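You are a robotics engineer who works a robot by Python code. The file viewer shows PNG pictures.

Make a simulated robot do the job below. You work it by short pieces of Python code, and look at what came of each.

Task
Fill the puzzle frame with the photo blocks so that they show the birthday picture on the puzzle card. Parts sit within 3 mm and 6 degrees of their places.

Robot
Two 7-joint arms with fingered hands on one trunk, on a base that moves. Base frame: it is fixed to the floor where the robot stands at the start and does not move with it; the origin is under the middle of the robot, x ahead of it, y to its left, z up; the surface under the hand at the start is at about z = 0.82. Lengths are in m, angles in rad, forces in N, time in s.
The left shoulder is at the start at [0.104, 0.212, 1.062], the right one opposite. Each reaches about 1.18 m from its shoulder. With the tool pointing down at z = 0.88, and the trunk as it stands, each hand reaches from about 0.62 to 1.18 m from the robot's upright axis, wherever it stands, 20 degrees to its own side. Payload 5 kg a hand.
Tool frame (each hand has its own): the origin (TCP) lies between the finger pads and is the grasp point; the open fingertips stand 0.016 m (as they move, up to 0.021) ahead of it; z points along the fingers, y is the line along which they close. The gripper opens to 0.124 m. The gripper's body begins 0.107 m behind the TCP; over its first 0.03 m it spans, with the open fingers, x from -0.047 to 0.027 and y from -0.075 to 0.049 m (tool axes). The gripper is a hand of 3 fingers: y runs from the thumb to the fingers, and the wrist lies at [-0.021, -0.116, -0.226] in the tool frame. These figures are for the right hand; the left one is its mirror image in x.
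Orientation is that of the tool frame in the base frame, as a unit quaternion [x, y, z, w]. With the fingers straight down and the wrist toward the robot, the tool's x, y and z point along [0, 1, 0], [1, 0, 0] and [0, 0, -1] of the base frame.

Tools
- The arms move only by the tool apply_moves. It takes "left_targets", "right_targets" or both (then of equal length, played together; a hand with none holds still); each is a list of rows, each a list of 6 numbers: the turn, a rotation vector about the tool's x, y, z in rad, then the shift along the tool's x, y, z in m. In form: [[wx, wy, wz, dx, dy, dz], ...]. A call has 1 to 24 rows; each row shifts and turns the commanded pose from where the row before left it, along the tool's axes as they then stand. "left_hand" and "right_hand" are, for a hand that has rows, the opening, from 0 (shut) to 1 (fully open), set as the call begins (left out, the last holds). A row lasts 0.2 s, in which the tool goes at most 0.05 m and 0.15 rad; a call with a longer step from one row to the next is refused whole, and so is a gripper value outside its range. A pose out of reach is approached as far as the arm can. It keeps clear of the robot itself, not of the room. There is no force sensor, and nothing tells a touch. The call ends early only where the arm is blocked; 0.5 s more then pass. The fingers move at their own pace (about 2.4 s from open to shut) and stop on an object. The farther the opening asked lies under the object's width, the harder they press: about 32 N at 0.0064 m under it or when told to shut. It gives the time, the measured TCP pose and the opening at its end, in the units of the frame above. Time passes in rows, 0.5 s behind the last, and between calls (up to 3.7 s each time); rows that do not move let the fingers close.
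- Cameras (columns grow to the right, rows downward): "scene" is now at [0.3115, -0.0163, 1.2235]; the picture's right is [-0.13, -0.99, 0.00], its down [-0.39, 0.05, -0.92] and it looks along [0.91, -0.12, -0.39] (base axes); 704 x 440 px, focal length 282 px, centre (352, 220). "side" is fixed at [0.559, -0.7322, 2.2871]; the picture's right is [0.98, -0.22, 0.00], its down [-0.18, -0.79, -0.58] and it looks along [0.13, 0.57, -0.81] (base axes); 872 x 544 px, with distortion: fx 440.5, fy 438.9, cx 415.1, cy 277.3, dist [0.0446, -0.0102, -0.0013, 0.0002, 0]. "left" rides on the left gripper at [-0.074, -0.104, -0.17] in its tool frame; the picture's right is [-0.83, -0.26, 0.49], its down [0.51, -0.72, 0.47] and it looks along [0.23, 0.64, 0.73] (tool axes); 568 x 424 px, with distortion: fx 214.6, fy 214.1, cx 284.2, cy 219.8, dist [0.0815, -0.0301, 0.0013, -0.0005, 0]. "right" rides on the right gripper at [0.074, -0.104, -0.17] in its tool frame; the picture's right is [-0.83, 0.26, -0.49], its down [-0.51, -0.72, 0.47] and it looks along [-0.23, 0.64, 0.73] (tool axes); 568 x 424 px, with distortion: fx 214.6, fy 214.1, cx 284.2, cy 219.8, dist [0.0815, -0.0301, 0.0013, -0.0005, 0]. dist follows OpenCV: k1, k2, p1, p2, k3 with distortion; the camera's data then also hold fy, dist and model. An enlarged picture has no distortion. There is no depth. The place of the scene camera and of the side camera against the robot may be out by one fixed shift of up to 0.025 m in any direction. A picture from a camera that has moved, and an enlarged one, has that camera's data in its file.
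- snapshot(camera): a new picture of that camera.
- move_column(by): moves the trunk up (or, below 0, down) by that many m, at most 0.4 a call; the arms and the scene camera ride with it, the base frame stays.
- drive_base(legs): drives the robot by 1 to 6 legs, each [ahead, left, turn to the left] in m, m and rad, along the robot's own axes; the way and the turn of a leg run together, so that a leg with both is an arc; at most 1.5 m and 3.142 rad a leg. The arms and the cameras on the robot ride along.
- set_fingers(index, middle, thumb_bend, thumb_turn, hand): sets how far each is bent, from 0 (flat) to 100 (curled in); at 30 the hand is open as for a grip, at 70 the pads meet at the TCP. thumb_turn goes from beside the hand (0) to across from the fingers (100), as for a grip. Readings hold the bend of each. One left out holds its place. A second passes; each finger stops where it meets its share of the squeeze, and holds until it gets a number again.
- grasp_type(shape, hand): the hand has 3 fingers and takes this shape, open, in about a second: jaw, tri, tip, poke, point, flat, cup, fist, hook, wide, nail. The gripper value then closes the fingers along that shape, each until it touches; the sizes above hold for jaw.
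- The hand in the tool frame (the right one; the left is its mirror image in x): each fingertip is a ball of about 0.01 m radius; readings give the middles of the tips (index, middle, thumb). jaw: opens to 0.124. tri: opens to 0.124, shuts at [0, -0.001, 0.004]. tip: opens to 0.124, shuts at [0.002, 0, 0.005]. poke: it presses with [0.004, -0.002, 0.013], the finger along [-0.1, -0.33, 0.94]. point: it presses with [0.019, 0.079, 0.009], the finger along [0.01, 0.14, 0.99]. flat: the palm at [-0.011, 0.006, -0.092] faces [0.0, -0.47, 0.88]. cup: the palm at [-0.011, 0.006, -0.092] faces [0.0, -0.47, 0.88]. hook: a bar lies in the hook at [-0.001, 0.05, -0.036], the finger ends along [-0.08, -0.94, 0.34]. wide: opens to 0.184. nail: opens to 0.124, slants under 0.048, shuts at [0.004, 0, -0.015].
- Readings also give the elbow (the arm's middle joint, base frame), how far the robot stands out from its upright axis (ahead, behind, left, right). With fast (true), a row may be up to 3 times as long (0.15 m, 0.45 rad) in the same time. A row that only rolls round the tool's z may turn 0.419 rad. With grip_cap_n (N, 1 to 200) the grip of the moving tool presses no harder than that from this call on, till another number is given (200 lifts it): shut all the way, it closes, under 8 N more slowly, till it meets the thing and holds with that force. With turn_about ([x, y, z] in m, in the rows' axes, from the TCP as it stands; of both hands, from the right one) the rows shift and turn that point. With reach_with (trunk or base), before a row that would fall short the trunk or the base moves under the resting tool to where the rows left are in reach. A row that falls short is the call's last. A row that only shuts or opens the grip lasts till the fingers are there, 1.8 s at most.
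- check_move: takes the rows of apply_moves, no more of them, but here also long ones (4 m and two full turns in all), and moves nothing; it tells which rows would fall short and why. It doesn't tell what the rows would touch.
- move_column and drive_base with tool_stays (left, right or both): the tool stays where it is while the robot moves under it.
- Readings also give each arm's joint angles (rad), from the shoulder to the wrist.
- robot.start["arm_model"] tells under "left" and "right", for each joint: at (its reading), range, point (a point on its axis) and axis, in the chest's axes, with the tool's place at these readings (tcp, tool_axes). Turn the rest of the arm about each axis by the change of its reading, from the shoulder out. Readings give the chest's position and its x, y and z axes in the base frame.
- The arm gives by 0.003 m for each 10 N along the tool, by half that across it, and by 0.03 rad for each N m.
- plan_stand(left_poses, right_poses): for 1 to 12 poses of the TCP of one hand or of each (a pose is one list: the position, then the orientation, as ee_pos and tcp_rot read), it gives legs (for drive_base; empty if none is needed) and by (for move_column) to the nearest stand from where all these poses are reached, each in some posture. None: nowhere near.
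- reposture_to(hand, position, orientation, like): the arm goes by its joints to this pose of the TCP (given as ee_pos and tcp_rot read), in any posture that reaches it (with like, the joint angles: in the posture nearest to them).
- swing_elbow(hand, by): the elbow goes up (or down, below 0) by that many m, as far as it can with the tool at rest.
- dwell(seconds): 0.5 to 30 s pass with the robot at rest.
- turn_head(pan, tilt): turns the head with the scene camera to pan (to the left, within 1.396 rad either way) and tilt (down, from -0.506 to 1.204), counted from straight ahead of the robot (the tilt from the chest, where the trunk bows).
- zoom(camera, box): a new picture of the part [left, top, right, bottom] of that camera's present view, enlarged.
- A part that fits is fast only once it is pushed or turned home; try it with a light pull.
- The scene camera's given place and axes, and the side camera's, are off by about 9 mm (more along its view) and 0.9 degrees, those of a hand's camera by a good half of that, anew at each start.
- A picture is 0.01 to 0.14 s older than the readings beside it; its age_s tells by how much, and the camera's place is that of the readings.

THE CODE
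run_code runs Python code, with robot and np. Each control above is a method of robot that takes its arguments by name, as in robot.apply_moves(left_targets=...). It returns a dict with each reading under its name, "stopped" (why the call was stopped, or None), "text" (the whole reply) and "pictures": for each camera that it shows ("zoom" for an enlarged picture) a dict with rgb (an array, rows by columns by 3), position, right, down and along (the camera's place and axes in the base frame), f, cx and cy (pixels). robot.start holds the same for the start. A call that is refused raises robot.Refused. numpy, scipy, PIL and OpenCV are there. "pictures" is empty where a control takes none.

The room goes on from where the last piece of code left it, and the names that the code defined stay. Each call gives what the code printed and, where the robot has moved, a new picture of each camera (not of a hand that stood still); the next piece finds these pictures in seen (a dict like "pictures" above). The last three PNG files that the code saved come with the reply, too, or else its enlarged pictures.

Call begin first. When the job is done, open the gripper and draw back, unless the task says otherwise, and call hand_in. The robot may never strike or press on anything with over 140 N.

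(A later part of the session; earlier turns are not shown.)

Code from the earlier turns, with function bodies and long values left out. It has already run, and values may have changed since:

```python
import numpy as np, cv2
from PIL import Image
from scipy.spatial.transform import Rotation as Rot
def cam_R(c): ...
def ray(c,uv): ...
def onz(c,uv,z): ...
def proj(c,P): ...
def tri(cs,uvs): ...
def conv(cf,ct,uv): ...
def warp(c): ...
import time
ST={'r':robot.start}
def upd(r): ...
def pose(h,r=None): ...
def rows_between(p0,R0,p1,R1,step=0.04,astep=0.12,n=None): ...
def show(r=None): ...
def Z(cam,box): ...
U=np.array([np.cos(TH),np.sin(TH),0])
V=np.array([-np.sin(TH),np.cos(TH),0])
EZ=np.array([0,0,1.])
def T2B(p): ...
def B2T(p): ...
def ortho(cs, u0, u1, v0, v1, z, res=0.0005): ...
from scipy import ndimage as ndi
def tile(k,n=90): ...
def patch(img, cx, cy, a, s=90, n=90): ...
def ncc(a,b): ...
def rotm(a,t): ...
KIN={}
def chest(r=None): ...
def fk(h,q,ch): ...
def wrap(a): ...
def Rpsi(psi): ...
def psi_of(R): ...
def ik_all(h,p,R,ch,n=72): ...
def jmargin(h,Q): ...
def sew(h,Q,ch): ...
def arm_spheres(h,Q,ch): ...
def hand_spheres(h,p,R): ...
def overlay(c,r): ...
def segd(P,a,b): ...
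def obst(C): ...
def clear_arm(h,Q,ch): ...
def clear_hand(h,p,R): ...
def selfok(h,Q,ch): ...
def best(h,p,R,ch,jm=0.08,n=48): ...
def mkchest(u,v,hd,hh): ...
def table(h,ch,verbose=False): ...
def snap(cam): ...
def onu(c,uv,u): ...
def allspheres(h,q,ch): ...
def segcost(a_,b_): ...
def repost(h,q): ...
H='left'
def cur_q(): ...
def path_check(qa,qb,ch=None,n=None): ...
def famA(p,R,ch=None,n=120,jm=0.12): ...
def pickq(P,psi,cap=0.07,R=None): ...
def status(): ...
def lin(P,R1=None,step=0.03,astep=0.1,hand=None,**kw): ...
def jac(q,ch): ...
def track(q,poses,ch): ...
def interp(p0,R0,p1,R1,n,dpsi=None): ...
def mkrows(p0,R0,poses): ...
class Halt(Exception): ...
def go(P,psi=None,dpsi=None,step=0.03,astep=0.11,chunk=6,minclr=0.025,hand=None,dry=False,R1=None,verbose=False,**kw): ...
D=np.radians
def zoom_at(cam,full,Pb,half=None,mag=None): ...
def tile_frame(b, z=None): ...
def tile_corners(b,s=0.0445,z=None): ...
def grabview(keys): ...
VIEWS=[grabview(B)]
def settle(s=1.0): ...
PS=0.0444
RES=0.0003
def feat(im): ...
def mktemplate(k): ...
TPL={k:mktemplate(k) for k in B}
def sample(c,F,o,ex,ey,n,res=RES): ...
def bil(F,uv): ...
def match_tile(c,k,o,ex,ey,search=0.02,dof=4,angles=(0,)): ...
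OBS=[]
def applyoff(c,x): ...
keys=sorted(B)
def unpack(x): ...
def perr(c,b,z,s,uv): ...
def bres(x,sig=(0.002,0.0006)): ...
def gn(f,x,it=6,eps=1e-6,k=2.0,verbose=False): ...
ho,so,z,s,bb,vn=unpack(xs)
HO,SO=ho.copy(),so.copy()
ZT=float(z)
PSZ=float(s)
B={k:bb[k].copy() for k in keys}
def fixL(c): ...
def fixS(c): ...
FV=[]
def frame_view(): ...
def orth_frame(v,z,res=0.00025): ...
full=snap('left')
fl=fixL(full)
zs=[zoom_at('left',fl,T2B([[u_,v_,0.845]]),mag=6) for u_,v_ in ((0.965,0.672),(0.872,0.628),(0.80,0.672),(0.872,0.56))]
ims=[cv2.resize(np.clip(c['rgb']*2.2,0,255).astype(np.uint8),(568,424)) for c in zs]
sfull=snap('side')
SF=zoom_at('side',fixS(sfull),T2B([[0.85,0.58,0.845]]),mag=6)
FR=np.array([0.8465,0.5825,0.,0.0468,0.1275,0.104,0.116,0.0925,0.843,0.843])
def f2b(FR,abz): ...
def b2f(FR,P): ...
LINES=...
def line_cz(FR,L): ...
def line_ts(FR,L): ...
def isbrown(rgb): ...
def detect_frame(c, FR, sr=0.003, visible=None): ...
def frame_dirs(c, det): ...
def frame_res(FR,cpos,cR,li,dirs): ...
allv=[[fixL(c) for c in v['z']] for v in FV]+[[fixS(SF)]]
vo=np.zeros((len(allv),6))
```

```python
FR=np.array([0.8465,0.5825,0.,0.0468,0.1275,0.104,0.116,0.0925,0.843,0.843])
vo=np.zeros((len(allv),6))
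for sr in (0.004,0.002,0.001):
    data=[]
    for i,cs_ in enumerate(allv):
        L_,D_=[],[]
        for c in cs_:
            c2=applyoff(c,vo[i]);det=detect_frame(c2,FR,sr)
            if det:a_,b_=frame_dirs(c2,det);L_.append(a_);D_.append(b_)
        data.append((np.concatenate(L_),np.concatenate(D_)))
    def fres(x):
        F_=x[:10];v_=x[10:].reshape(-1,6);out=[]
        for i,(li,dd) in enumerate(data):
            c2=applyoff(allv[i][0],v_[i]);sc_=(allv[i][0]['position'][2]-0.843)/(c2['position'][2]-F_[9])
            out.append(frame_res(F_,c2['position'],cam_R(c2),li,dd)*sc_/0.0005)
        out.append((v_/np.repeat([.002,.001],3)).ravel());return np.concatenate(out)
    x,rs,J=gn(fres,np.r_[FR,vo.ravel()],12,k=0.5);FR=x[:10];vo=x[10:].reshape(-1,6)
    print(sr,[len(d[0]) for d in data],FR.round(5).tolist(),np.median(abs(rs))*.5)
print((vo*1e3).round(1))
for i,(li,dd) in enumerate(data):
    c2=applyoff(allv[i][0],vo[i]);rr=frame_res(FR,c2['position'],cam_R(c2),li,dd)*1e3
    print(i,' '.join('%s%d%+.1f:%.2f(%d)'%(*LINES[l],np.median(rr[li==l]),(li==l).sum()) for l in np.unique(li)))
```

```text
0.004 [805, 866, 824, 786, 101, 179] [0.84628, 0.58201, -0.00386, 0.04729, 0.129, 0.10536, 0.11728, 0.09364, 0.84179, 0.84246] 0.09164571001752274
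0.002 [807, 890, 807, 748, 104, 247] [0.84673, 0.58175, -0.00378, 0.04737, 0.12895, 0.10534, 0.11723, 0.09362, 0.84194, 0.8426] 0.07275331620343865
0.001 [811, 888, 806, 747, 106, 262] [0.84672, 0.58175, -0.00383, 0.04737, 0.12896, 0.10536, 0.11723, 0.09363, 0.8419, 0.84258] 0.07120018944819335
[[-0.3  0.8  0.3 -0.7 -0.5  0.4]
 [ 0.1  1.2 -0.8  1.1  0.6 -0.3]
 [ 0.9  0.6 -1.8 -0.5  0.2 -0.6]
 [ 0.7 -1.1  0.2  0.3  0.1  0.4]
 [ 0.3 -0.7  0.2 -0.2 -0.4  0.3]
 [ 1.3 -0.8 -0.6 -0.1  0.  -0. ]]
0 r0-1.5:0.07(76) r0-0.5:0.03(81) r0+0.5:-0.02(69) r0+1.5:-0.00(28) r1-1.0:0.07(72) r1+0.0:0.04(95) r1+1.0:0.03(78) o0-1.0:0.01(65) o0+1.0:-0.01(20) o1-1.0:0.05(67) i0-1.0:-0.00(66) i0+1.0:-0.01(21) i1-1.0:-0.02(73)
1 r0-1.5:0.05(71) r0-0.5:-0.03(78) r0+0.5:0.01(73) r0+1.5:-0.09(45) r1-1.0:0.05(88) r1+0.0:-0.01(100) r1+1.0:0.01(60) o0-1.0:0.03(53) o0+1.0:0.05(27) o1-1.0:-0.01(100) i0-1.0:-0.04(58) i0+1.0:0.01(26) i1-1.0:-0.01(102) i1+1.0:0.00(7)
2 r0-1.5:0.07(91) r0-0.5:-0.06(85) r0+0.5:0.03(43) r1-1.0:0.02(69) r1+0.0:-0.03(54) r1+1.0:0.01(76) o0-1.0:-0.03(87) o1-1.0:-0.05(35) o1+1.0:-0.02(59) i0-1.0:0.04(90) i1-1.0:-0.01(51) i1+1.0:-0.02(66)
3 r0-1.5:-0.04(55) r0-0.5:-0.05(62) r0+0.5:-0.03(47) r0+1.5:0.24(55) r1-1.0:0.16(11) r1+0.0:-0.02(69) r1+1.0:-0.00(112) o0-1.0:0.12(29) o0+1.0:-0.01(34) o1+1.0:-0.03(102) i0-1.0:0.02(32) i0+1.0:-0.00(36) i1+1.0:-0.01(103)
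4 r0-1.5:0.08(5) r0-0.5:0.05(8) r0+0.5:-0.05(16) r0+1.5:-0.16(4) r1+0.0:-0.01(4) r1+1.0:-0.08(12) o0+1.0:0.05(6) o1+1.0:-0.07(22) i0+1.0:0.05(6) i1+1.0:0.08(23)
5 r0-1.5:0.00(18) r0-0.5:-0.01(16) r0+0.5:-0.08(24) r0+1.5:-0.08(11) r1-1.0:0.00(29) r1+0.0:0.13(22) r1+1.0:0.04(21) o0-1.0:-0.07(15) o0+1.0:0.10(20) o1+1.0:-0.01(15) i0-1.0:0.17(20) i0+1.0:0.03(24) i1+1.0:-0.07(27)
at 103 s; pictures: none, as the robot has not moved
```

```python
def plane_img(c,o,e1,e2,w,h,res=0.0001):
    X,Y=np.meshgrid(np.arange(0,w,res),np.arange(0,h,res));uv=proj(c,o+X.reshape(-1,1)*e1+Y.reshape(-1,1)*e2).astype(np.float32)
    return cv2.remap(c['rgb'],uv[:,0].reshape(X.shape),uv[:,1].reshape(X.shape),cv2.INTER_CUBIC)
cand=[]
for i,k,c,m in OBS:
    c2=applyoff(c,HO+vn[i]);o_,ex,ey=tile_frame(B[k])
    for nrm,al in((ex,ey),(-ex,-ey),(ey,-ex),(-ey,ex)):
        d=c2['position']-o_;dist=np.linalg.norm(d)
        if m['score']>.985:cand.append((d@nrm/dist*c['f']/dist,i,k,c2,o_,nrm,al))
cand.sort(key=lambda x:-x[0]);ims=[]
for _,i,k,c2,o_,nrm,al in cand[:4]:
    im=plane_img(c2,o_+nrm*0.022-al*0.03+EZ*0.005,al,-EZ,0.06,0.04)[:400,:600];im=np.clip(im*2.5,0,255).astype(np.uint8)
    for y in range(0,400,50):cv2.line(im,(0,y),(15,y),(255,0,0),1)
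    ims.append(im)
c2=applyoff(fixL(FV[0]['z'][0]),vo[0])
for o_,al in((f2b(FR,[0.0-FR[6],-0.04,FR[8]+.005])[0],-V),(f2b(FR,[-0.06,-FR[7],FR[8]+.005])[0],-U)):
    im=plane_img(c2,o_,al,-EZ,0.06,0.04)[:400,:600];im=np.clip(im*2.5,0,255).astype(np.uint8)
    for y in range(0,400,50):cv2.line(im,(0,y),(15,y),(255,0,0),1)
    ims.append(im)
Image.fromarray(np.vstack([np.hstack(ims[i:i+2]) for i in(0,2,4)])).save('v.png')
```

```text
at 103 s; pictures: v.png
```

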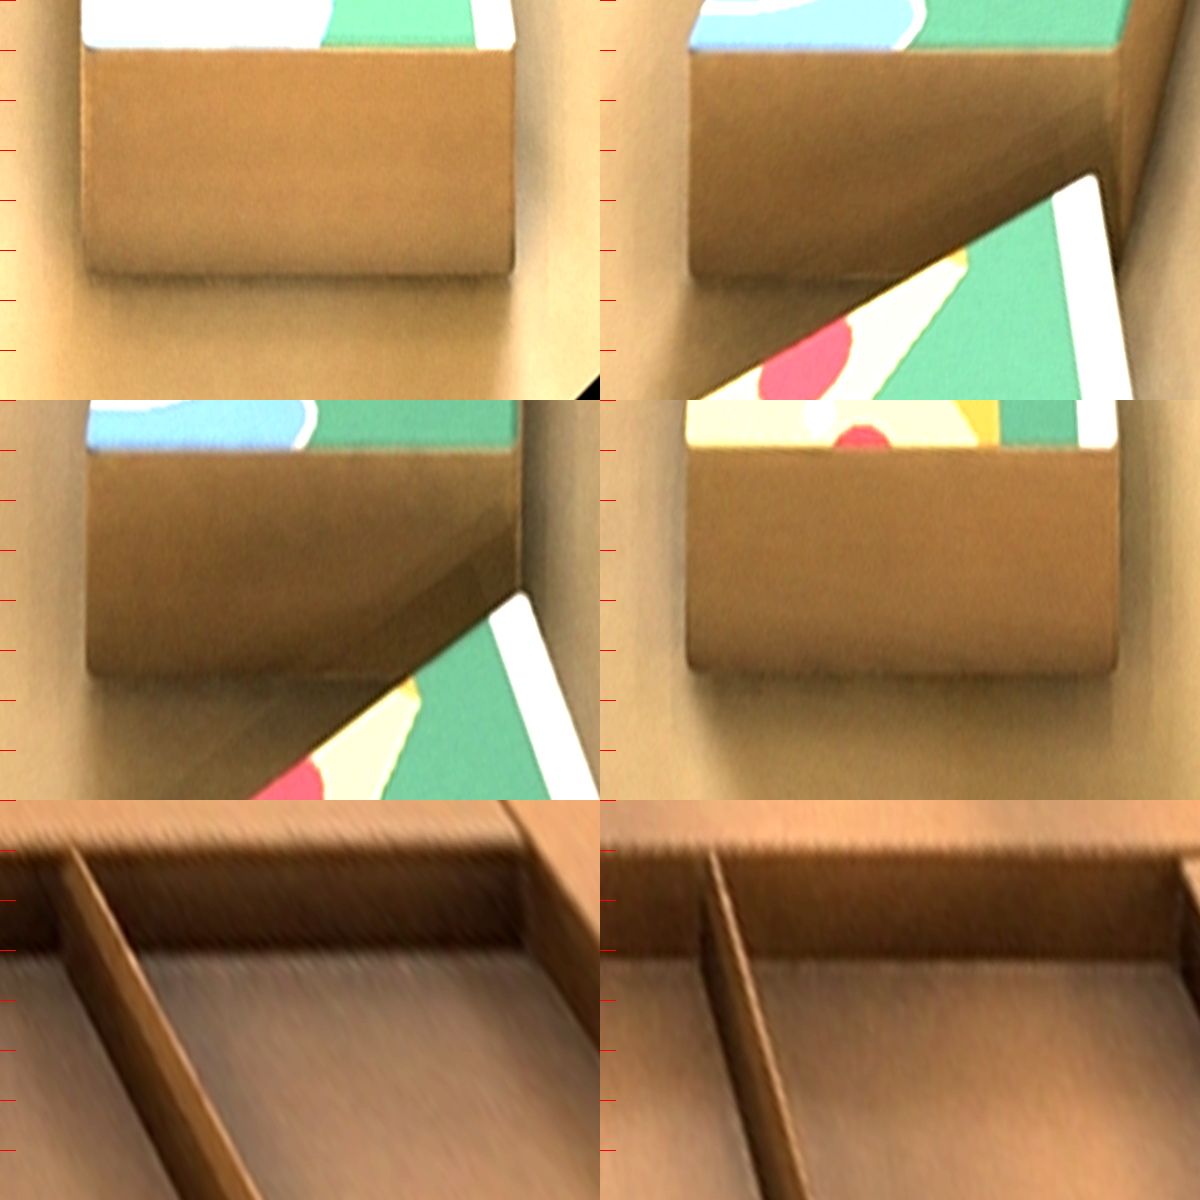

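```python
BW=0.0434;BH=0.0225;ZF=0.8305
def cell_ab(k): return np.array([(2-k[0])*FR[3],(1.5-k[1])*FR[3]])
def cell_T(k,z=0.853): return B2T(f2b(FR,[*cell_ab(k),z])[0])
def sqdist(P,b,h=BW/2):
    d=P-b[:2];c,s=np.cos(b[2]),np.sin(b[2]);x=abs(c*d[...,0]+s*d[...,1])-h;y=abs(-s*d[...,0]+c*d[...,1])-h
    return np.hypot(np.maximum(x,0),np.maximum(y,0))+np.minimum(0,np.maximum(x,y))
def finger_gap(k,psi,others,w=0.054,dx=0.002):
    y=np.array([np.cos(psi),np.sin(psi)]);x=np.array([-np.sin(psi),np.cos(psi)]);c=B[k][:2]-dx*x
    tips=np.array([c-0.0088*x+(w/2+.01)*y,c+0.0147*x+(w/2+.01)*y,c-(w/2+.01)*y])
    g=[(sqdist(tips,B[o]).min()-0.0105,o) for o in others if o!=k]
    return sorted(g)[:3]
def bestA(P,psi):
    p=T2B(P);R=Rpsi(psi);Q=famA(p,R,jm=0.1)
    Q=Q[Q[:,5]>0.25] if len(Q) else Q
    if len(Q)==0:return -1,None
    c=clear_arm(H,Q,chest());i=np.argmax(c);return min(c[i],clear_hand(H,p,R)),Q[i]
OPT={}
for k in keys:
    s='%s %s'%(k,B[k][:2].round(2))
    for j in range(4):
        ps=B[k][2]+j*np.pi/2;a_,_=bestA([*B[k][:2],0.85],ps);b_,_=bestA(cell_T(k),j*np.pi/2);g=finger_gap(k,ps,keys)
        OPT[k,j]=(a_,b_,g)
        bl=','.join('%d%d'%o for d,o in g if d<0.004)
        s+=' | %3d>%3d %4.0f %4.0f g%3.0f %-6s'%(np.degrees(ps)%360,j*90,max(a_*1e3,-99),max(b_*1e3,-99),g[0][0]*1e3,bl)
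    print(s)
```

```text
(0, 0) [0.9  0.16] |  82>  0   17  110 g-11 42,11  | 172> 90   55   91 g  9        | 262>180   60   54 g  1 42,11  | 352>270  -52  -17 g  2 03    
(0, 1) [0.91 0.  ] | 275>  0   25  149 g -4 13,12  |   5> 90  -52  136 g 13        |  95>180   49   98 g-10 13     | 185>270   59   20 g 17       
(0, 2) [ 0.97 -0.19] | 214>  0   75  147 g 23        | 304> 90   48  149 g 14        |  34>180   18   98 g 17        | 124>270   41   63 g  9       
(0, 3) [0.98 0.14] | 220>  0   71  146 g 17        | 310> 90   59  148 g 19        |  40>180   31   96 g 23        | 130>270   82  109 g 11       
(1, 0) [ 1.11 -0.05] | 161>  0  -99  125 g  0 43     | 251> 90  -12  113 g 11        | 341>180   33   53 g 11        |  71>270   36   19 g 12       
(1, 1) [0.88 0.23] |  83>  0   -6  149 g  2 00     | 173> 90   29  148 g -8 42     | 263>180   63  101 g -4 00     | 353>270  -30   47 g -9 42    
(1, 2) [ 0.87 -0.06] | 285>  0  -22  146 g -4 20     |  15> 90  -57  149 g 13        | 105>180   37  143 g  2 20,01  | 195>270   28   81 g 15       
(1, 3) [0.91 0.07] |  67>  0    2  -99 g -5 01     | 157> 90   70  121 g  5        | 247>180   89  142 g-10 01     | 337>270  -25  121 g  7       
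(2, 0) [ 0.87 -0.13] | 257>  0   27  151 g -0 12     | 347> 90  -60  146 g -4 31     |  77>180   -4   58 g -5 12     | 167>270   28   57 g  1 31    
(2, 1) [1.12 0.22] | 273>  0   19  149 g 17        |   3> 90   20  148 g -3 33     |  93>180  -17  104 g 22        | 183>270  -99   83 g -5 33    
(2, 2) [ 1.02 -0.12] | 339>  0   74  147 g  3 40     |  69> 90   77  149 g 17        | 159>180  -99  150 g -2 40     | 249>270   68  110 g 19       
(2, 3) [0.99 0.04] | 109>  0   87  145 g 13        | 199> 90   40  105 g 14        | 289>180   83  154 g  3 43     |  19>270   32  144 g  1 43    
(3, 0) [ 0.99 -0.04] | 238>  0   85  155 g  8        | 328> 90   60  -99 g  9        |  58>180   62   83 g  2 43     | 148>270   63   98 g 17       
(3, 1) [ 0.94 -0.11] |  14>  0  -20  151 g -5 20     | 104> 90   69  148 g  7        | 194>180   88  121 g -7 20     | 284>270  -18  123 g  6       
(3, 2) [1.07 0.14] | 274>  0   73  148 g  7        |   4> 90   71  146 g 14        |  94>180   31  154 g  5        | 184>270  -99  -99 g 15       
(3, 3) [1.06 0.22] | 356>  0   86  145 g -5 21     |  86> 90   62  100 g  8        | 176>180  -20  153 g -4 21     | 266>270   70  144 g  7       
(4, 0) [ 1.1  -0.14] | 306>  0  -99  154 g 12        |  36> 90   54  149 g 19        | 126>180  -99  119 g  6        | 216>270  -99  143 g 14       
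(4, 1) [1.09 0.06] |  78>  0   42  155 g  1 43     | 168> 90  -99  149 g 21        | 258>180   18  150 g -7 43     | 348>270   51  145 g 32       
(4, 2) [0.94 0.22] | 183>  0   90  149 g -8 11     | 273> 90  100  -99 g -8 00     |   3>180  -20  153 g -6 11     |  93>270   67  145 g  5       
(4, 3) [1.05 0.01] | 357>  0   76  146 g  5        |  87> 90   63  104 g -5 41     | 177>180  -99  152 g -6 23     | 267>270   77  144 g  5
at 103 s; pictures: none, as the robot has not moved
```

```python
SO2=SO+vo[-1]
sf=fixS(sfull)
print('back edge',B2T(onz(sf,[(556,245),(566,400),(574,543)],0.824)))
e=Z('side',[540,330,600,368]);Image.fromarray(e['rgb']).save('e.png');E_=fixS(e)
print(B2T(onz(E_,[(x,272) for x in range(250,520,30)],0.824))[:,0])
status();print(ST['r']['left_elbow'])
r=upd(robot.swing_elbow(hand='left',by=0.03));status();print(r['left_elbow'])
```

```text
back edge [[ 1.2139  0.7819  0.824 ]
 [ 1.2123  0.1064  0.824 ]
 [ 1.205  -0.3008  0.824 ]]
[1.1923 1.1998 1.2072 1.2147 1.2221 1.2296 1.237  1.2445 1.2519]
t=102.8 T [0.78   0.6798 0.9697] psi 90.21 tilt 0.26 q [ 1.761  1.789 -1.979  1.93  -2.302  1.525 -1.023] clr 0.263/0.190 w 0.0557 chest [0.2436 0.0233 1.3733]
[0.5912, 0.5266, 1.3544]
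t=104.2 T [0.7799 0.6793 0.9694] psi 90.09 tilt 0.11 q [ 1.489  1.778 -1.745  1.937 -2.264  1.48  -0.984] clr 0.263/0.190 w 0.0557 chest [0.2464 0.0224 1.3707]
[0.6007, 0.5222, 1.3769]
at 104 s; pictures: scene, side, e.png
```

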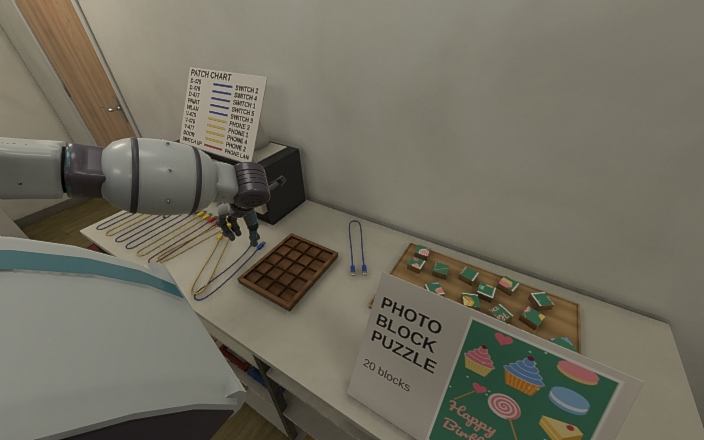

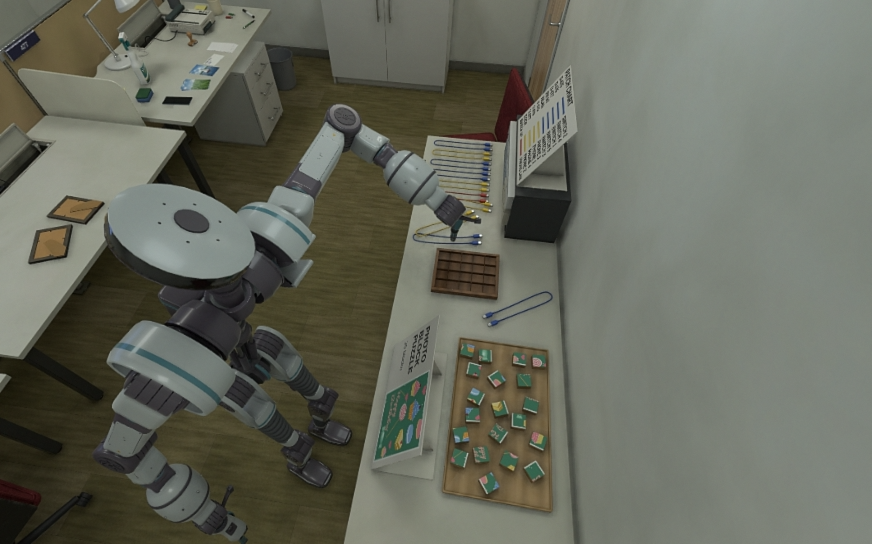

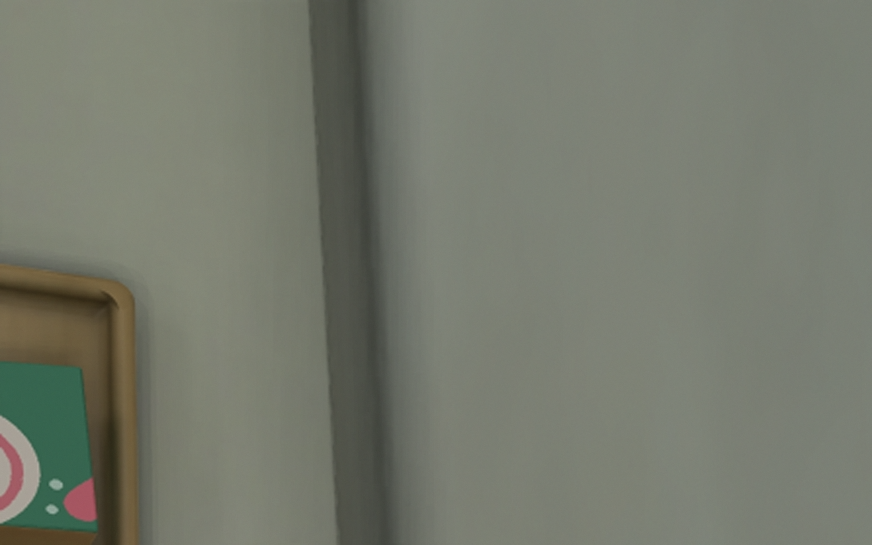

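```python
def unw(ps): return (ps+D(45))%(2*np.pi)-D(45)
def leg_poses(P0,ps0,P1,ps1,step=0.035,astep=0.12):
    n=int(max(1,np.ceil(np.linalg.norm(np.array(P1)-P0)/step),np.ceil(abs(ps1-ps0)/astep)))
    return [(T2B(np.array(P0)+(np.array(P1)-P0)*s),Rpsi(ps0+(ps1-ps0)*s)) for s in np.arange(1,n+1)/n]
# fast fk/jacobian
_K=KIN[H];_SK=[np.array([[0,-a[2],a[1]],[a[2],0,-a[0]],[-a[1],a[0],0]]) for a in _K['A']];_SK2=[s@s for s in _SK];_I=np.eye(3)
def jac(q,ch):
    t,R=ch[0],ch[1];pts=np.empty((7,3));axs=np.empty((7,3));sn,cs=np.sin(q),np.cos(q)
    for i in range(7):
        P=_K['P'][i];pts[i]=R@P+t;axs[i]=R@_K['A'][i];R=R@(_I+sn[i]*_SK[i]+(1-cs[i])*_SK2[i]);t=pts[i]-R@P
    p=R@_K['pt']+t;return p,R@_K['Rt'],np.vstack([np.cross(axs,p-pts).T,axs.T])
def track(q,poses,ch):
    out=[];q=q.copy()
    for p1,R1 in poses:
        for it in range(3):
            p,R,J=jac(q,ch);M=R1@R.T;e=np.r_[p1-p,.5*(M[2,1]-M[1,2]),.5*(M[0,2]-M[2,0]),.5*(M[1,0]-M[0,1])]
            q=q+J.T@np.linalg.solve(J@J.T+1e-5*np.eye(6),e)
        out.append(q.copy())
    return np.array(out)
def eval_route(q,P0,ps0,wps,ch):
    poses=[]
    for P,ps in wps: poses+=leg_poses(P0,ps0,P,ps);P0,ps0=np.array(P),ps
    Q=track(q,poses,ch);ca=clear_arm(H,Q,ch);chd=np.array([clear_hand(H,*x) for x in poses])
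    dq=abs(np.diff(np.r_[[q],Q],axis=0)).max()
    return dict(Q=Q,c=np.minimum(ca,chd),arm=ca.min(),hand=chd.min(),jm=jmargin(H,Q).min(),dq=dq,q6=Q[:,5].min(),q4=Q[:,3].min(),so=selfok(H,Q,ch).min(),n=len(poses))
def rscore(e):
    return min(e['c'].min(),.07)+.3*np.minimum(e['c'],.08).mean()-.5*max(0,.15-e['jm'])-.2*max(0,e['dq']-.2)-.2*max(0,.25-e['q6'])-.2*max(0,.6-e['q4'])-max(0,.02-e['so'])-1e-4*e['n']
def plan_route(P1,ps1,zend=None,q=None,P0=None,ps0=None):
    ch=chest()
    if q is None: q=cur_q();p,R=pose(H);P0=B2T(p);ps0=unw(psi_of(R))
    P1=np.array(P1,float);best_=None
    for zt in (0.95,1.03,1.12,1.2):
        for via in ((0.90,0.40),(0.97,0.33),(0.83,0.48),None):
            for mode in (0,1,2,3):
                if via is None and mode in(1,):continue
                A=np.r_[P0[:2],max(zt,P0[2])];Bq=np.r_[P1[:2],max(zt,P1[2])]
                w=[(A,ps0)] if A[2]-P0[2]>.005 else []
                if via is not None:
                    Vp=np.r_[via,zt]
                    w+= {0:[(Vp,(ps0+ps1)/2)],1:[(Vp,ps0),(Vp,ps1)],2:[(Vp,ps1)],3:[(Vp,ps0)]}[mode]
                elif mode==2: w+=[(A,ps1)]
                elif mode==3: w+=[(Bq,ps0)]
                w+=[(Bq,ps1)]
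                if Bq[2]-P1[2]>.005:w+=[(P1,ps1)]
                e=eval_route(q,P0,ps0,w+([(np.r_[P1[:2],zend],ps1)] if zend else []),ch);s=rscore(e)
                if best_ is None or s>best_[0]:best_=(s,w,e)
    return best_
def edesc(e): return 'arm %.3f hand %.3f jm %.2f dq %.2f q6 %.2f q4 %.2f n %d qend %s'%(e['arm'],e['hand'],e['jm'],e['dq'],e['q6'],e['q4'],e['n'],e['Q'][-1].round(2))
def run_route(w,minclr=0.025,hand=None):
    for P,ps in w:
        p,R=pose(H);d=ps-unw(psi_of(R))
        if np.linalg.norm(B2T(p)-P)<0.002 and abs(d)<0.01:continue
        go(P,ps,dpsi=d,chunk=8,minclr=minclr,hand=hand)
k=(3,3);psk=unw(B[k][2]+np.pi/2)
t0=time.time();s_,w,e=plan_route([*B[k][:2],0.90],psk,zend=0.85);print(time.time()-t0,edesc(e),[(P.round(2),round(np.degrees(ps))) for P,ps in w])
assert e['c'].min()>0.04
run_route(w,0.035,hand=0.45);settle();status()
full=snap('left');c=zoom_at('left',fixL(full),tile_corners(B[k],0.09));Image.fromarray(np.clip(c['rgb']*1.5,0,255).astype(np.uint8)).save('v.png')
m=match_tile(fixL(c),k,*tile_frame(B[k]),search=0.008,dof=4);print(m['score'],B2T(m['o']),B[k],np.linalg.norm(m['ex'])*PS)
```

```text
1.1492149829864502 arm 0.066 hand 0.062 jm 0.19 dq 0.08 q6 1.52 q4 1.31 n 20 qend [ 1.44  0.71 -1.7   1.31 -2.14  1.69 -0.68] [(array([0.97, 0.33, 0.95]), 88), (array([1.06, 0.22, 0.95]), 86), (array([1.06, 0.22, 0.9 ]), 86)]
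t=111.6 T [1.0551 0.2213 0.8983] psi 86.23 tilt 0.16 q [ 1.475  0.744 -1.669  1.375 -2.131  1.758 -0.688] clr 0.082/0.063 w 0.0557 chest [0.2451 0.0232 1.3718]
0.9666293859481812 [1.0581 0.2224 0.8521] [ 1.0563  0.2215 -0.0649] 0.042868995276151435
at 112 s; pictures: scene, left, side, v.png
```

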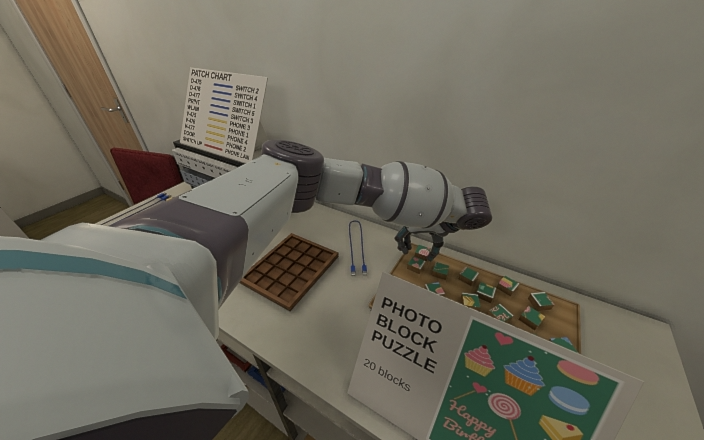

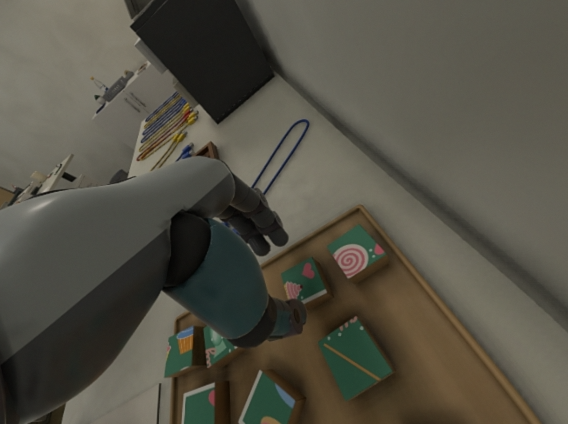

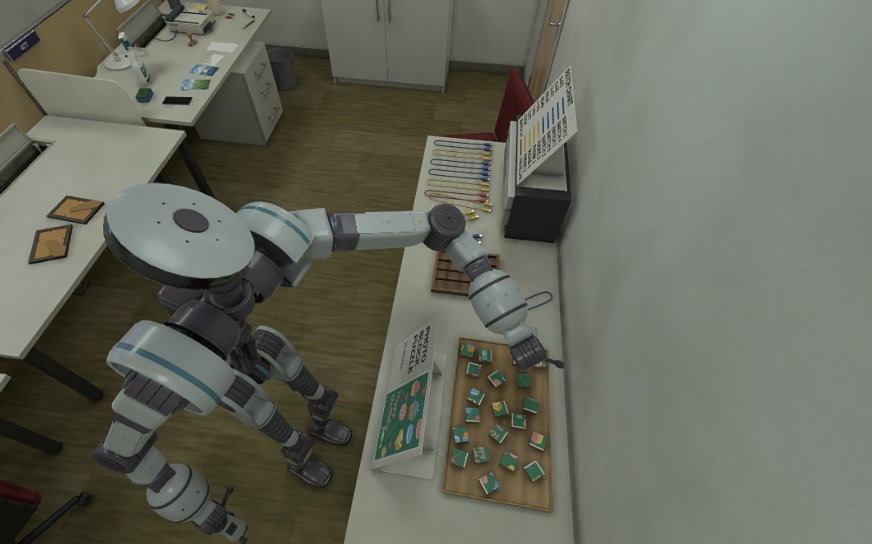

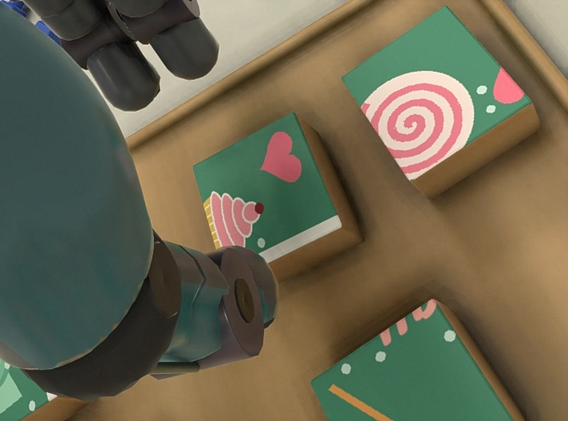

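```python
Ms=[(pose(H,v['r'])[1].T@(v['full']['position']-pose(H,v['r'])[0]),pose(H,v['r'])[1].T@cam_R(v['full']).T) for v in VIEWS+FV]
MP=np.mean([m[0] for m in Ms],0);MR=Rot.from_matrix([m[1] for m in Ms]).mean().as_matrix();print(MP,np.std([m[0] for m in Ms],0))
_c=applyoff(dict(position=MP,right=MR[:,0],down=MR[:,1],along=MR[:,2]),HO);CP=_c['position'];CR=cam_R(_c).T   # true camera in tool frame
def tool_from_cam(c):
    R=cam_R(c).T@CR.T;return c['position']-R@CP,R
def cam_in_tool(c):
    d=dict(c);d['position']=CP;d['right'],d['down'],d['along']=CR.T;return d
# hand mask in the full picture
HM=np.zeros((424,568),np.uint8)
cv2.fillPoly(HM,[np.array([(0,200),(100,180),(185,152),(222,152),(262,183),(284,212),(293,238),(272,258),(262,262),(270,293),(296,294),(310,308),(308,336),(290,341),(268,345),(245,352),(222,342),(165,296),(120,350),(70,400),(20,423),(0,423)])],1)
FULLC=dict(f=214.6,fy=214.1,cx=284.2,cy=219.8,dist=np.array([0.0815,-0.0301,0.0013,-0.0005,0]))
def free_of_hand(c,P,mask=None):
    d=dict(c);d.update(FULLC);uv=proj(d,P);q=(np.atleast_2d(P)-c['position'])@cam_R(c).T
    ok=(q[:,2]>0.03)&(np.hypot(q[:,0],q[:,1])<1.7*q[:,2])&(uv[:,0]>2)&(uv[:,0]<565)&(uv[:,1]>2)&(uv[:,1]<421)
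    iu=np.clip(np.nan_to_num(uv).round(),0,[567,423]).astype(int)
    return ok&((HM if mask is None else mask)[iu[:,1],iu[:,0]]==0)
def match6(c,k,o,ex,ey,okfun=None,search=0.004,prior=(1e3,1e3,1e3),size=None,angles=(0,)):
    # rigid fit of tile k; prior: sigma of (dz mm, tilt deg, tilt deg)
    size=size or PSZ
    F=feat(cv2.GaussianBlur(c['rgb'],(0,0),0.7));T=TPL[k];n=T.shape[0];rs=RES*size/PS
    g=(np.arange(n)-(n-1)/2)*rs;X,Y=np.meshgrid(g,g)
    def getmask(o,ex,ey):
        P=o+X.reshape(-1,1)*ex+Y.reshape(-1,1)*ey;uv=proj(c,P)
        m=(uv[:,0]>2)&(uv[:,1]>2)&(uv[:,0]<F.shape[1]-3)&(uv[:,1]<F.shape[0]-3)
        if okfun is not None:m&=okfun(c,P)
        return m.reshape(n,n)
    if search>0:
        m=int(search/rs);bm=None
        for a in angles:
            e1=np.cos(a)*ex+np.sin(a)*ey;e2=-np.sin(a)*ex+np.cos(a)*ey;mk=getmask(o,e1,e2)
            if mk.mean()<0.25: return dict(score=0,vis=mk.mean())
            P,ok=sample(c,F,o,e1,e2,n+2*m,rs)
            M=np.nan_to_num(cv2.matchTemplate(P,T,cv2.TM_CCOEFF_NORMED,mask=np.repeat(mk[...,None],2,2).astype(np.float32)),nan=-1,posinf=-1,neginf=-1);_,mx,_,loc=cv2.minMaxLoc(M)
            if bm is None or mx>bm[0]:bm=(mx,o+(loc[0]-m)*rs*e1+(loc[1]-m)*rs*e2,e1,e2)
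        _,o,ex,ey=bm
    mk=getmask(o,ex,ey)[::2,::2]
    if mk.mean()<0.25: return dict(score=0,vis=mk.mean())
    Xs,Ys,t=X[::2,::2][mk],Y[::2,::2][mk],T[::2,::2][mk];A=np.c_[t,np.ones(len(t))];Ap=np.linalg.pinv(A)
    R0=np.c_[ex,ey,np.cross(ex,ey)];Fb=cv2.GaussianBlur(F,(0,0),1.0)
    vd=o-c['position'];vd=vd/abs(vd@R0[:,2])
    def frame(x): return o+R0[:,:2]@x[:2]*1e-3+vd*x[2]*1e-3,R0@Rot.from_rotvec(np.radians(x[3:6])).as_matrix()
    def obs(x):
        o1,R=frame(x);return bil(Fb,proj(c,o1+Xs[:,None]*R[:,0]+Ys[:,None]*R[:,1]))
    def res(x):
        y=obs(x);return (y-A@(Ap@y)).ravel()
    x=np.zeros(6);Pw=np.diag([0,0,1/prior[0],1/prior[1],1/prior[2],0])*0.06
    for it in range(12):
        r=res(x);J=np.stack([(res(x+d)-res(x-d))/(2*d.sum()) for d in np.diag([.08,.08,.5,.3,.3,.2])],1)
        w=1/np.sqrt(1+(r/0.04)**2)
        dx=np.linalg.lstsq(np.r_[J*w[:,None],Pw],-np.r_[r*w,Pw@x],rcond=None)[0];x=x+dx*1.3
        if abs(dx).max()<0.02:break
    y=obs(x);y0=y-y.mean(0);t0=t-t.mean(0);sc=(y0*t0).sum()/np.sqrt((y0**2).sum()*(t0**2).sum())
    o1,R=frame(x)
    return dict(score=float(sc),vis=float(mk.mean()),o=o1,R=R,x=x,uv=proj(c,[o1]+[o1+size/2*(i*R[:,0]+j*R[:,1]) for i,j in((-1,-1),(1,-1),(1,1),(-1,1))]))
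TRAY=set(keys);PLACED={}
def tile_obs(c,m,P):
    return (ray(c,m['uv'])@cam_R(c).T,P)
def pts_res(c,ob):
    d,P=ob;q=(P-c['position'])@cam_R(c).T;q/=np.linalg.norm(q,axis=1,keepdims=True)
    return ((q-d)*np.array([1,.5,.5,.5,.5])[:,None]).ravel()*0.25/0.00012
def reg_tray(k,nmax=4):
    full=snap('left');c0=fixL(full);obs=[];info=[];tg=None
    cand=sorted(TRAY,key=lambda o:np.linalg.norm(B[o][:2]-B[k][:2]))
    for o in cand[:12]:
        if len(obs)>=nmax:break
        if o!=k and not free_of_hand(c0,tile_corners(B[o],0.05)).all():continue
        c=fixL(zoom_at('left',c0,tile_corners(B[o],0.07)))
        m=match6(c,o,*tile_frame(B[o]),okfun=free_of_hand,search=0.007,prior=(2,.5,.5))
        info.append('%d%d:%.2f'%(*o,m['score']))
        if o==k:tg=(c,m)
        if m['score']>0.94: obs.append(tile_obs(c,m,np.r_[[tile_frame(B[o])[0]],tile_corners(B[o],PSZ)]))
    if not obs: raise Halt('no tiles seen '+' '.join(info))
    x,rs,J=gn(lambda x:np.concatenate([pts_res(applyoff(c0,x),ob) for ob in obs]+[x/np.repeat([.002,.0015],3)]),np.zeros(6),6,k=1.5)
    c1_=applyoff(c0,x);p,R=tool_from_cam(c1_)
    out=dict(p=p,R=R,x=x,info=' '.join(info),rms=np.sqrt(np.mean(rs**2))*.12,full=full,tg=tg)
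    if tg[1]['score']>0.9: out['dtarget']=(B2T(onz(applyoff(tg[0],x),tg[1]['uv'][:1],ZT)[0])[:2]-B[k][:2])*1e3
    return out
def nudge(dB,dpsi=0,n=1,hand=None,dR=None,**kw):
    p,R=pose(H);R1=rotm([0,0,1],dpsi)@R if dR is None else dR@R
    a=dict(left_targets=rows_between(p,R,p+np.array(dB),R1,n=n),**kw)
    if hand is not None:a['left_hand']=hand
    r=upd(robot.apply_moves(**a))
    if r['stopped']:raise Halt(r['stopped'])
    return r
GX=0.002;GZ=ZT-0.0015
def grasp_pose(k,ps):
    R=Rpsi(ps);return T2B([*B[k][:2],GZ])-GX*R[:,0],R
def rep_tray(k,ps,g):
    pg,Rg=grasp_pose(k,ps);d=pg-g['p'];w=Rot.from_matrix(Rg@g['R'].T).as_rotvec()
    print(g['info'],'rms %.2f'%g['rms'],'true-read',(B2T(g['p']-pose(H)[0])*1e3).round(1),'to go',(B2T(d)*1e3).round(1),'rot',np.degrees(B2T(w)).round(2),'tgt',g.get('dtarget'))
    return d,w
g=reg_tray(k);d,w=rep_tray(k,psk,g)
nudge(d+[0,0,0.022],dR=Rot.from_rotvec(w).as_matrix(),n=3);settle(.5)
g=reg_tray(k);d,w=rep_tray(k,psk,g);status()
Image.fromarray(np.clip(g['tg'][0]['rgb']*1.5,0,255).astype(np.uint8)).save('v.png')
```

```text
[-0.0739 -0.1036 -0.1686] [0.0008 0.0009 0.0007]
33:0.99 21:0.99 32:0.99 11:0.98 rms 0.04 true-read [-0.3 -0.9  2.1] to go [  3.5   1.  -49.9] rot [ 0.13  0.17 -0.05] tgt [-0.06   -0.0012]
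33:0.99 21:0.99 11:0.97 rms 0.05 true-read [-0.  -0.7  2.2] to go [  0.3  -1.6 -21.9] rot [ 0.07  0.12 -0.08] tgt [-0.028  0.045]
t=113.1 T [1.0581 0.2237 0.8703] psi 86.23 tilt 0.16 q [ 1.445  0.724 -1.677  1.328 -2.145  1.716 -0.691] clr 0.074/0.060 w 0.0557 chest [0.2462 0.0247 1.3716]
at 113 s; pictures: scene, left, side, v.png
```

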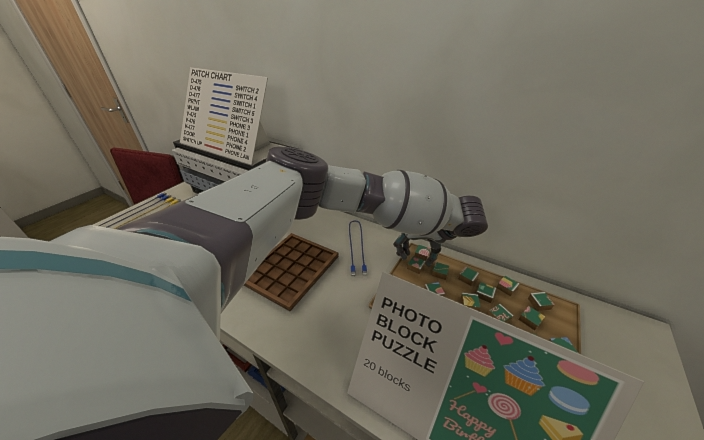

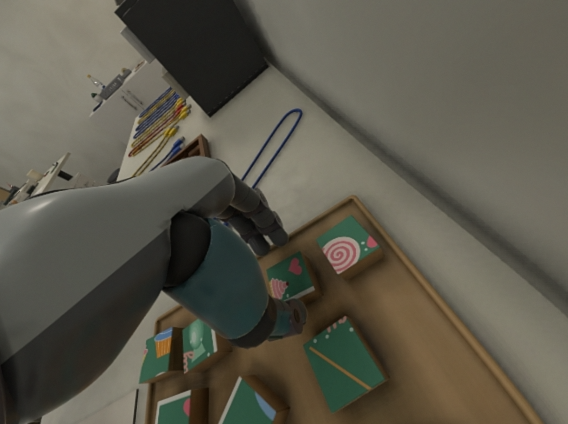

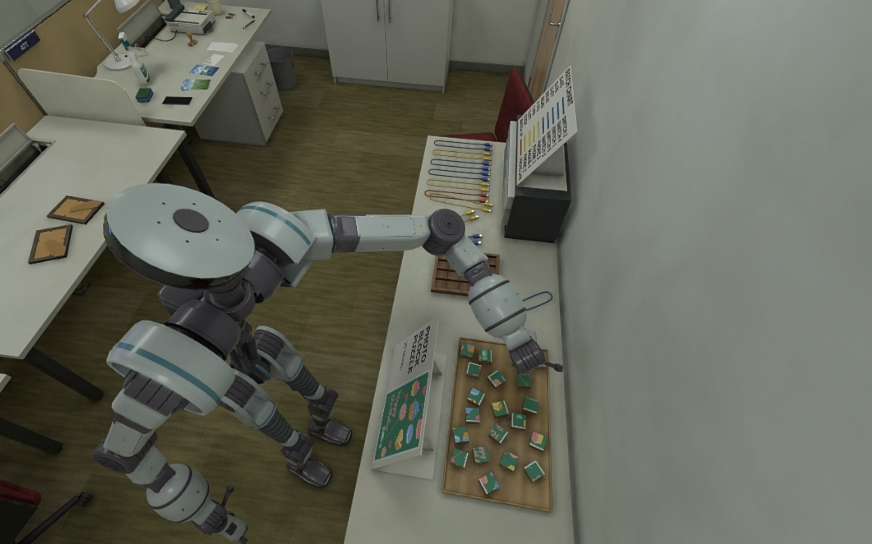

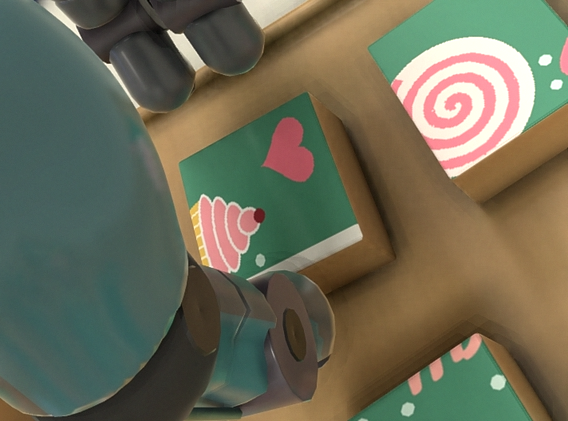

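```python
nudge(d,dR=Rot.from_rotvec(w).as_matrix(),n=3);settle(.5)
g=reg_tray(k);d,w=rep_tray(k,psk,g);status()
def draw_tips(c,gain=1.8):
    im=np.clip(c['rgb']*gain,0,255).astype(np.uint8).copy();ct=cam_in_tool(c)
    for t in ST['r']['left_fingertips']:
        t=np.array(t);v=t-CP;v/=np.linalg.norm(v);a=np.cross(v,[0,0,1]);a/=np.linalg.norm(a);b=np.cross(v,a)
        uv=proj(ct,[t+0.01*(np.cos(s)*a+np.sin(s)*b) for s in np.linspace(0,6.283,40)])
        cv2.polylines(im,[uv.round().astype(np.int32)],True,(255,0,0),1)
    return im
HBOX=[235,215,235+142,215+106]
c=Z('left',[225,205,225+160,205+120]);Image.fromarray(draw_tips(c)).save('v.png');print(ST['r']['left_fingertips'])
```

```text
33:1.00 21:0.99 rms 0.06 true-read [-0.2 -2.2  0.9] to go [-0.3  0.2 -0.5] rot [ 0.14  0.14 -0.18] tgt [-0.027  -0.0101]
t=114.7 T [1.0588 0.2234 0.8502] psi 86.23 tilt 0.16 q [ 1.421  0.705 -1.684  1.293 -2.154  1.688 -0.688] clr 0.066/0.060 w 0.0557 chest [0.2462 0.0247 1.3716]
[[-0.0088, 0.0366, 0.0045], [0.0147, 0.0378, 0.0047], [-0.0002, -0.038, 0.0027]]
at 115 s; pictures: scene, left, side, v.png
```

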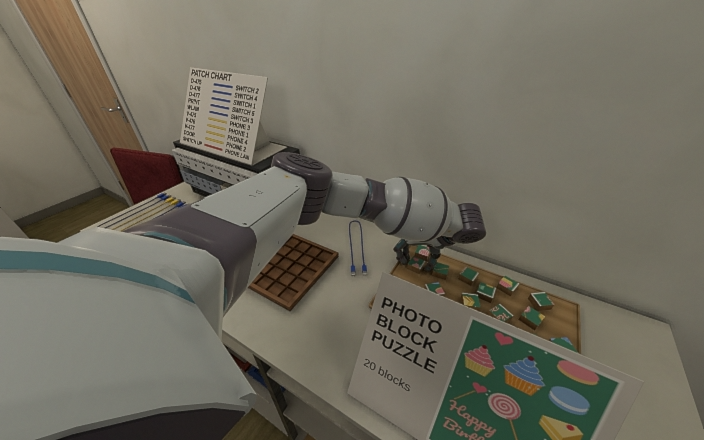

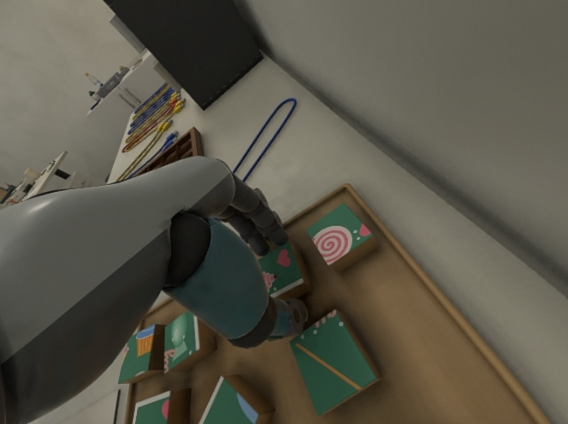

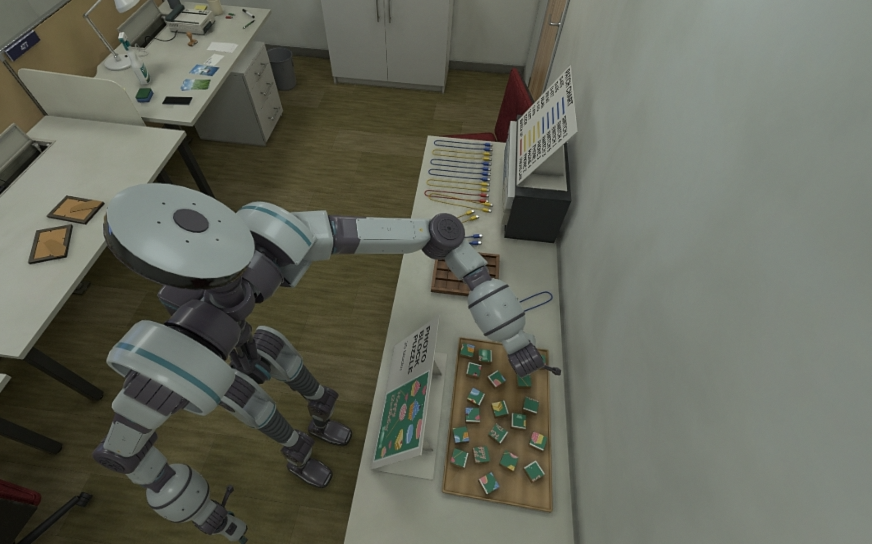

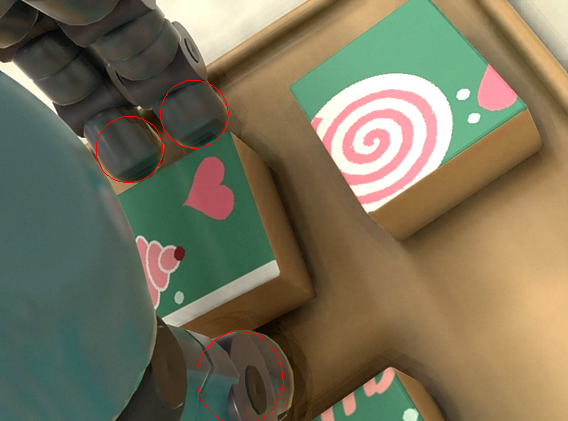

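```python
Z6=[0.0]*6
r=upd(robot.apply_moves(left_targets=[Z6],left_hand=0.0,grip_cap_n=8));print(r['left_grip_width'],r['left_fingertips'],r['time_s'])
r=upd(robot.apply_moves(left_targets=[Z6]*3));print(r['left_grip_width'],r['left_fingertips'],r['time_s'])
c_a=Z('left',[240,225,240+112,225+84])
nudge([0,0,0.03],n=4);settle(.5);status();print(ST['r']['left_fingertips'])
c_b=Z('left',[240,225,240+112,225+84]);fb=snap('left')
im=np.clip(fb['rgb']*1.6,0,255).astype(np.uint8)
Image.fromarray(np.vstack([np.hstack([draw_tips(c_a)[:421],draw_tips(c_b)[:421]]),cv2.resize(im[190:360,170:397],(1136,850))])).save('v.png')
```

```text
0.0412 [[-0.0074, 0.0284, 0.0045], [0.016, 0.0305, 0.0056], [-0.0001, -0.0309, 0.0027]] 116.1
0.0391 [[-0.0074, 0.0284, 0.0045], [0.0146, 0.029, 0.0044], [0.0005, -0.0318, 0.0042]] 116.8
t=118.6 T [1.0608 0.2218 0.8783] psi 86.23 tilt 0.16 q [ 1.454  0.726 -1.674  1.335 -2.142  1.728 -0.691] clr 0.077/0.058 w 0.0391 chest [0.246  0.0247 1.3716]
[[-0.0074, 0.0284, 0.0045], [0.0146, 0.029, 0.0044], [0.0005, -0.0318, 0.0042]]
at 119 s; pictures: scene, left, side, v.png
```

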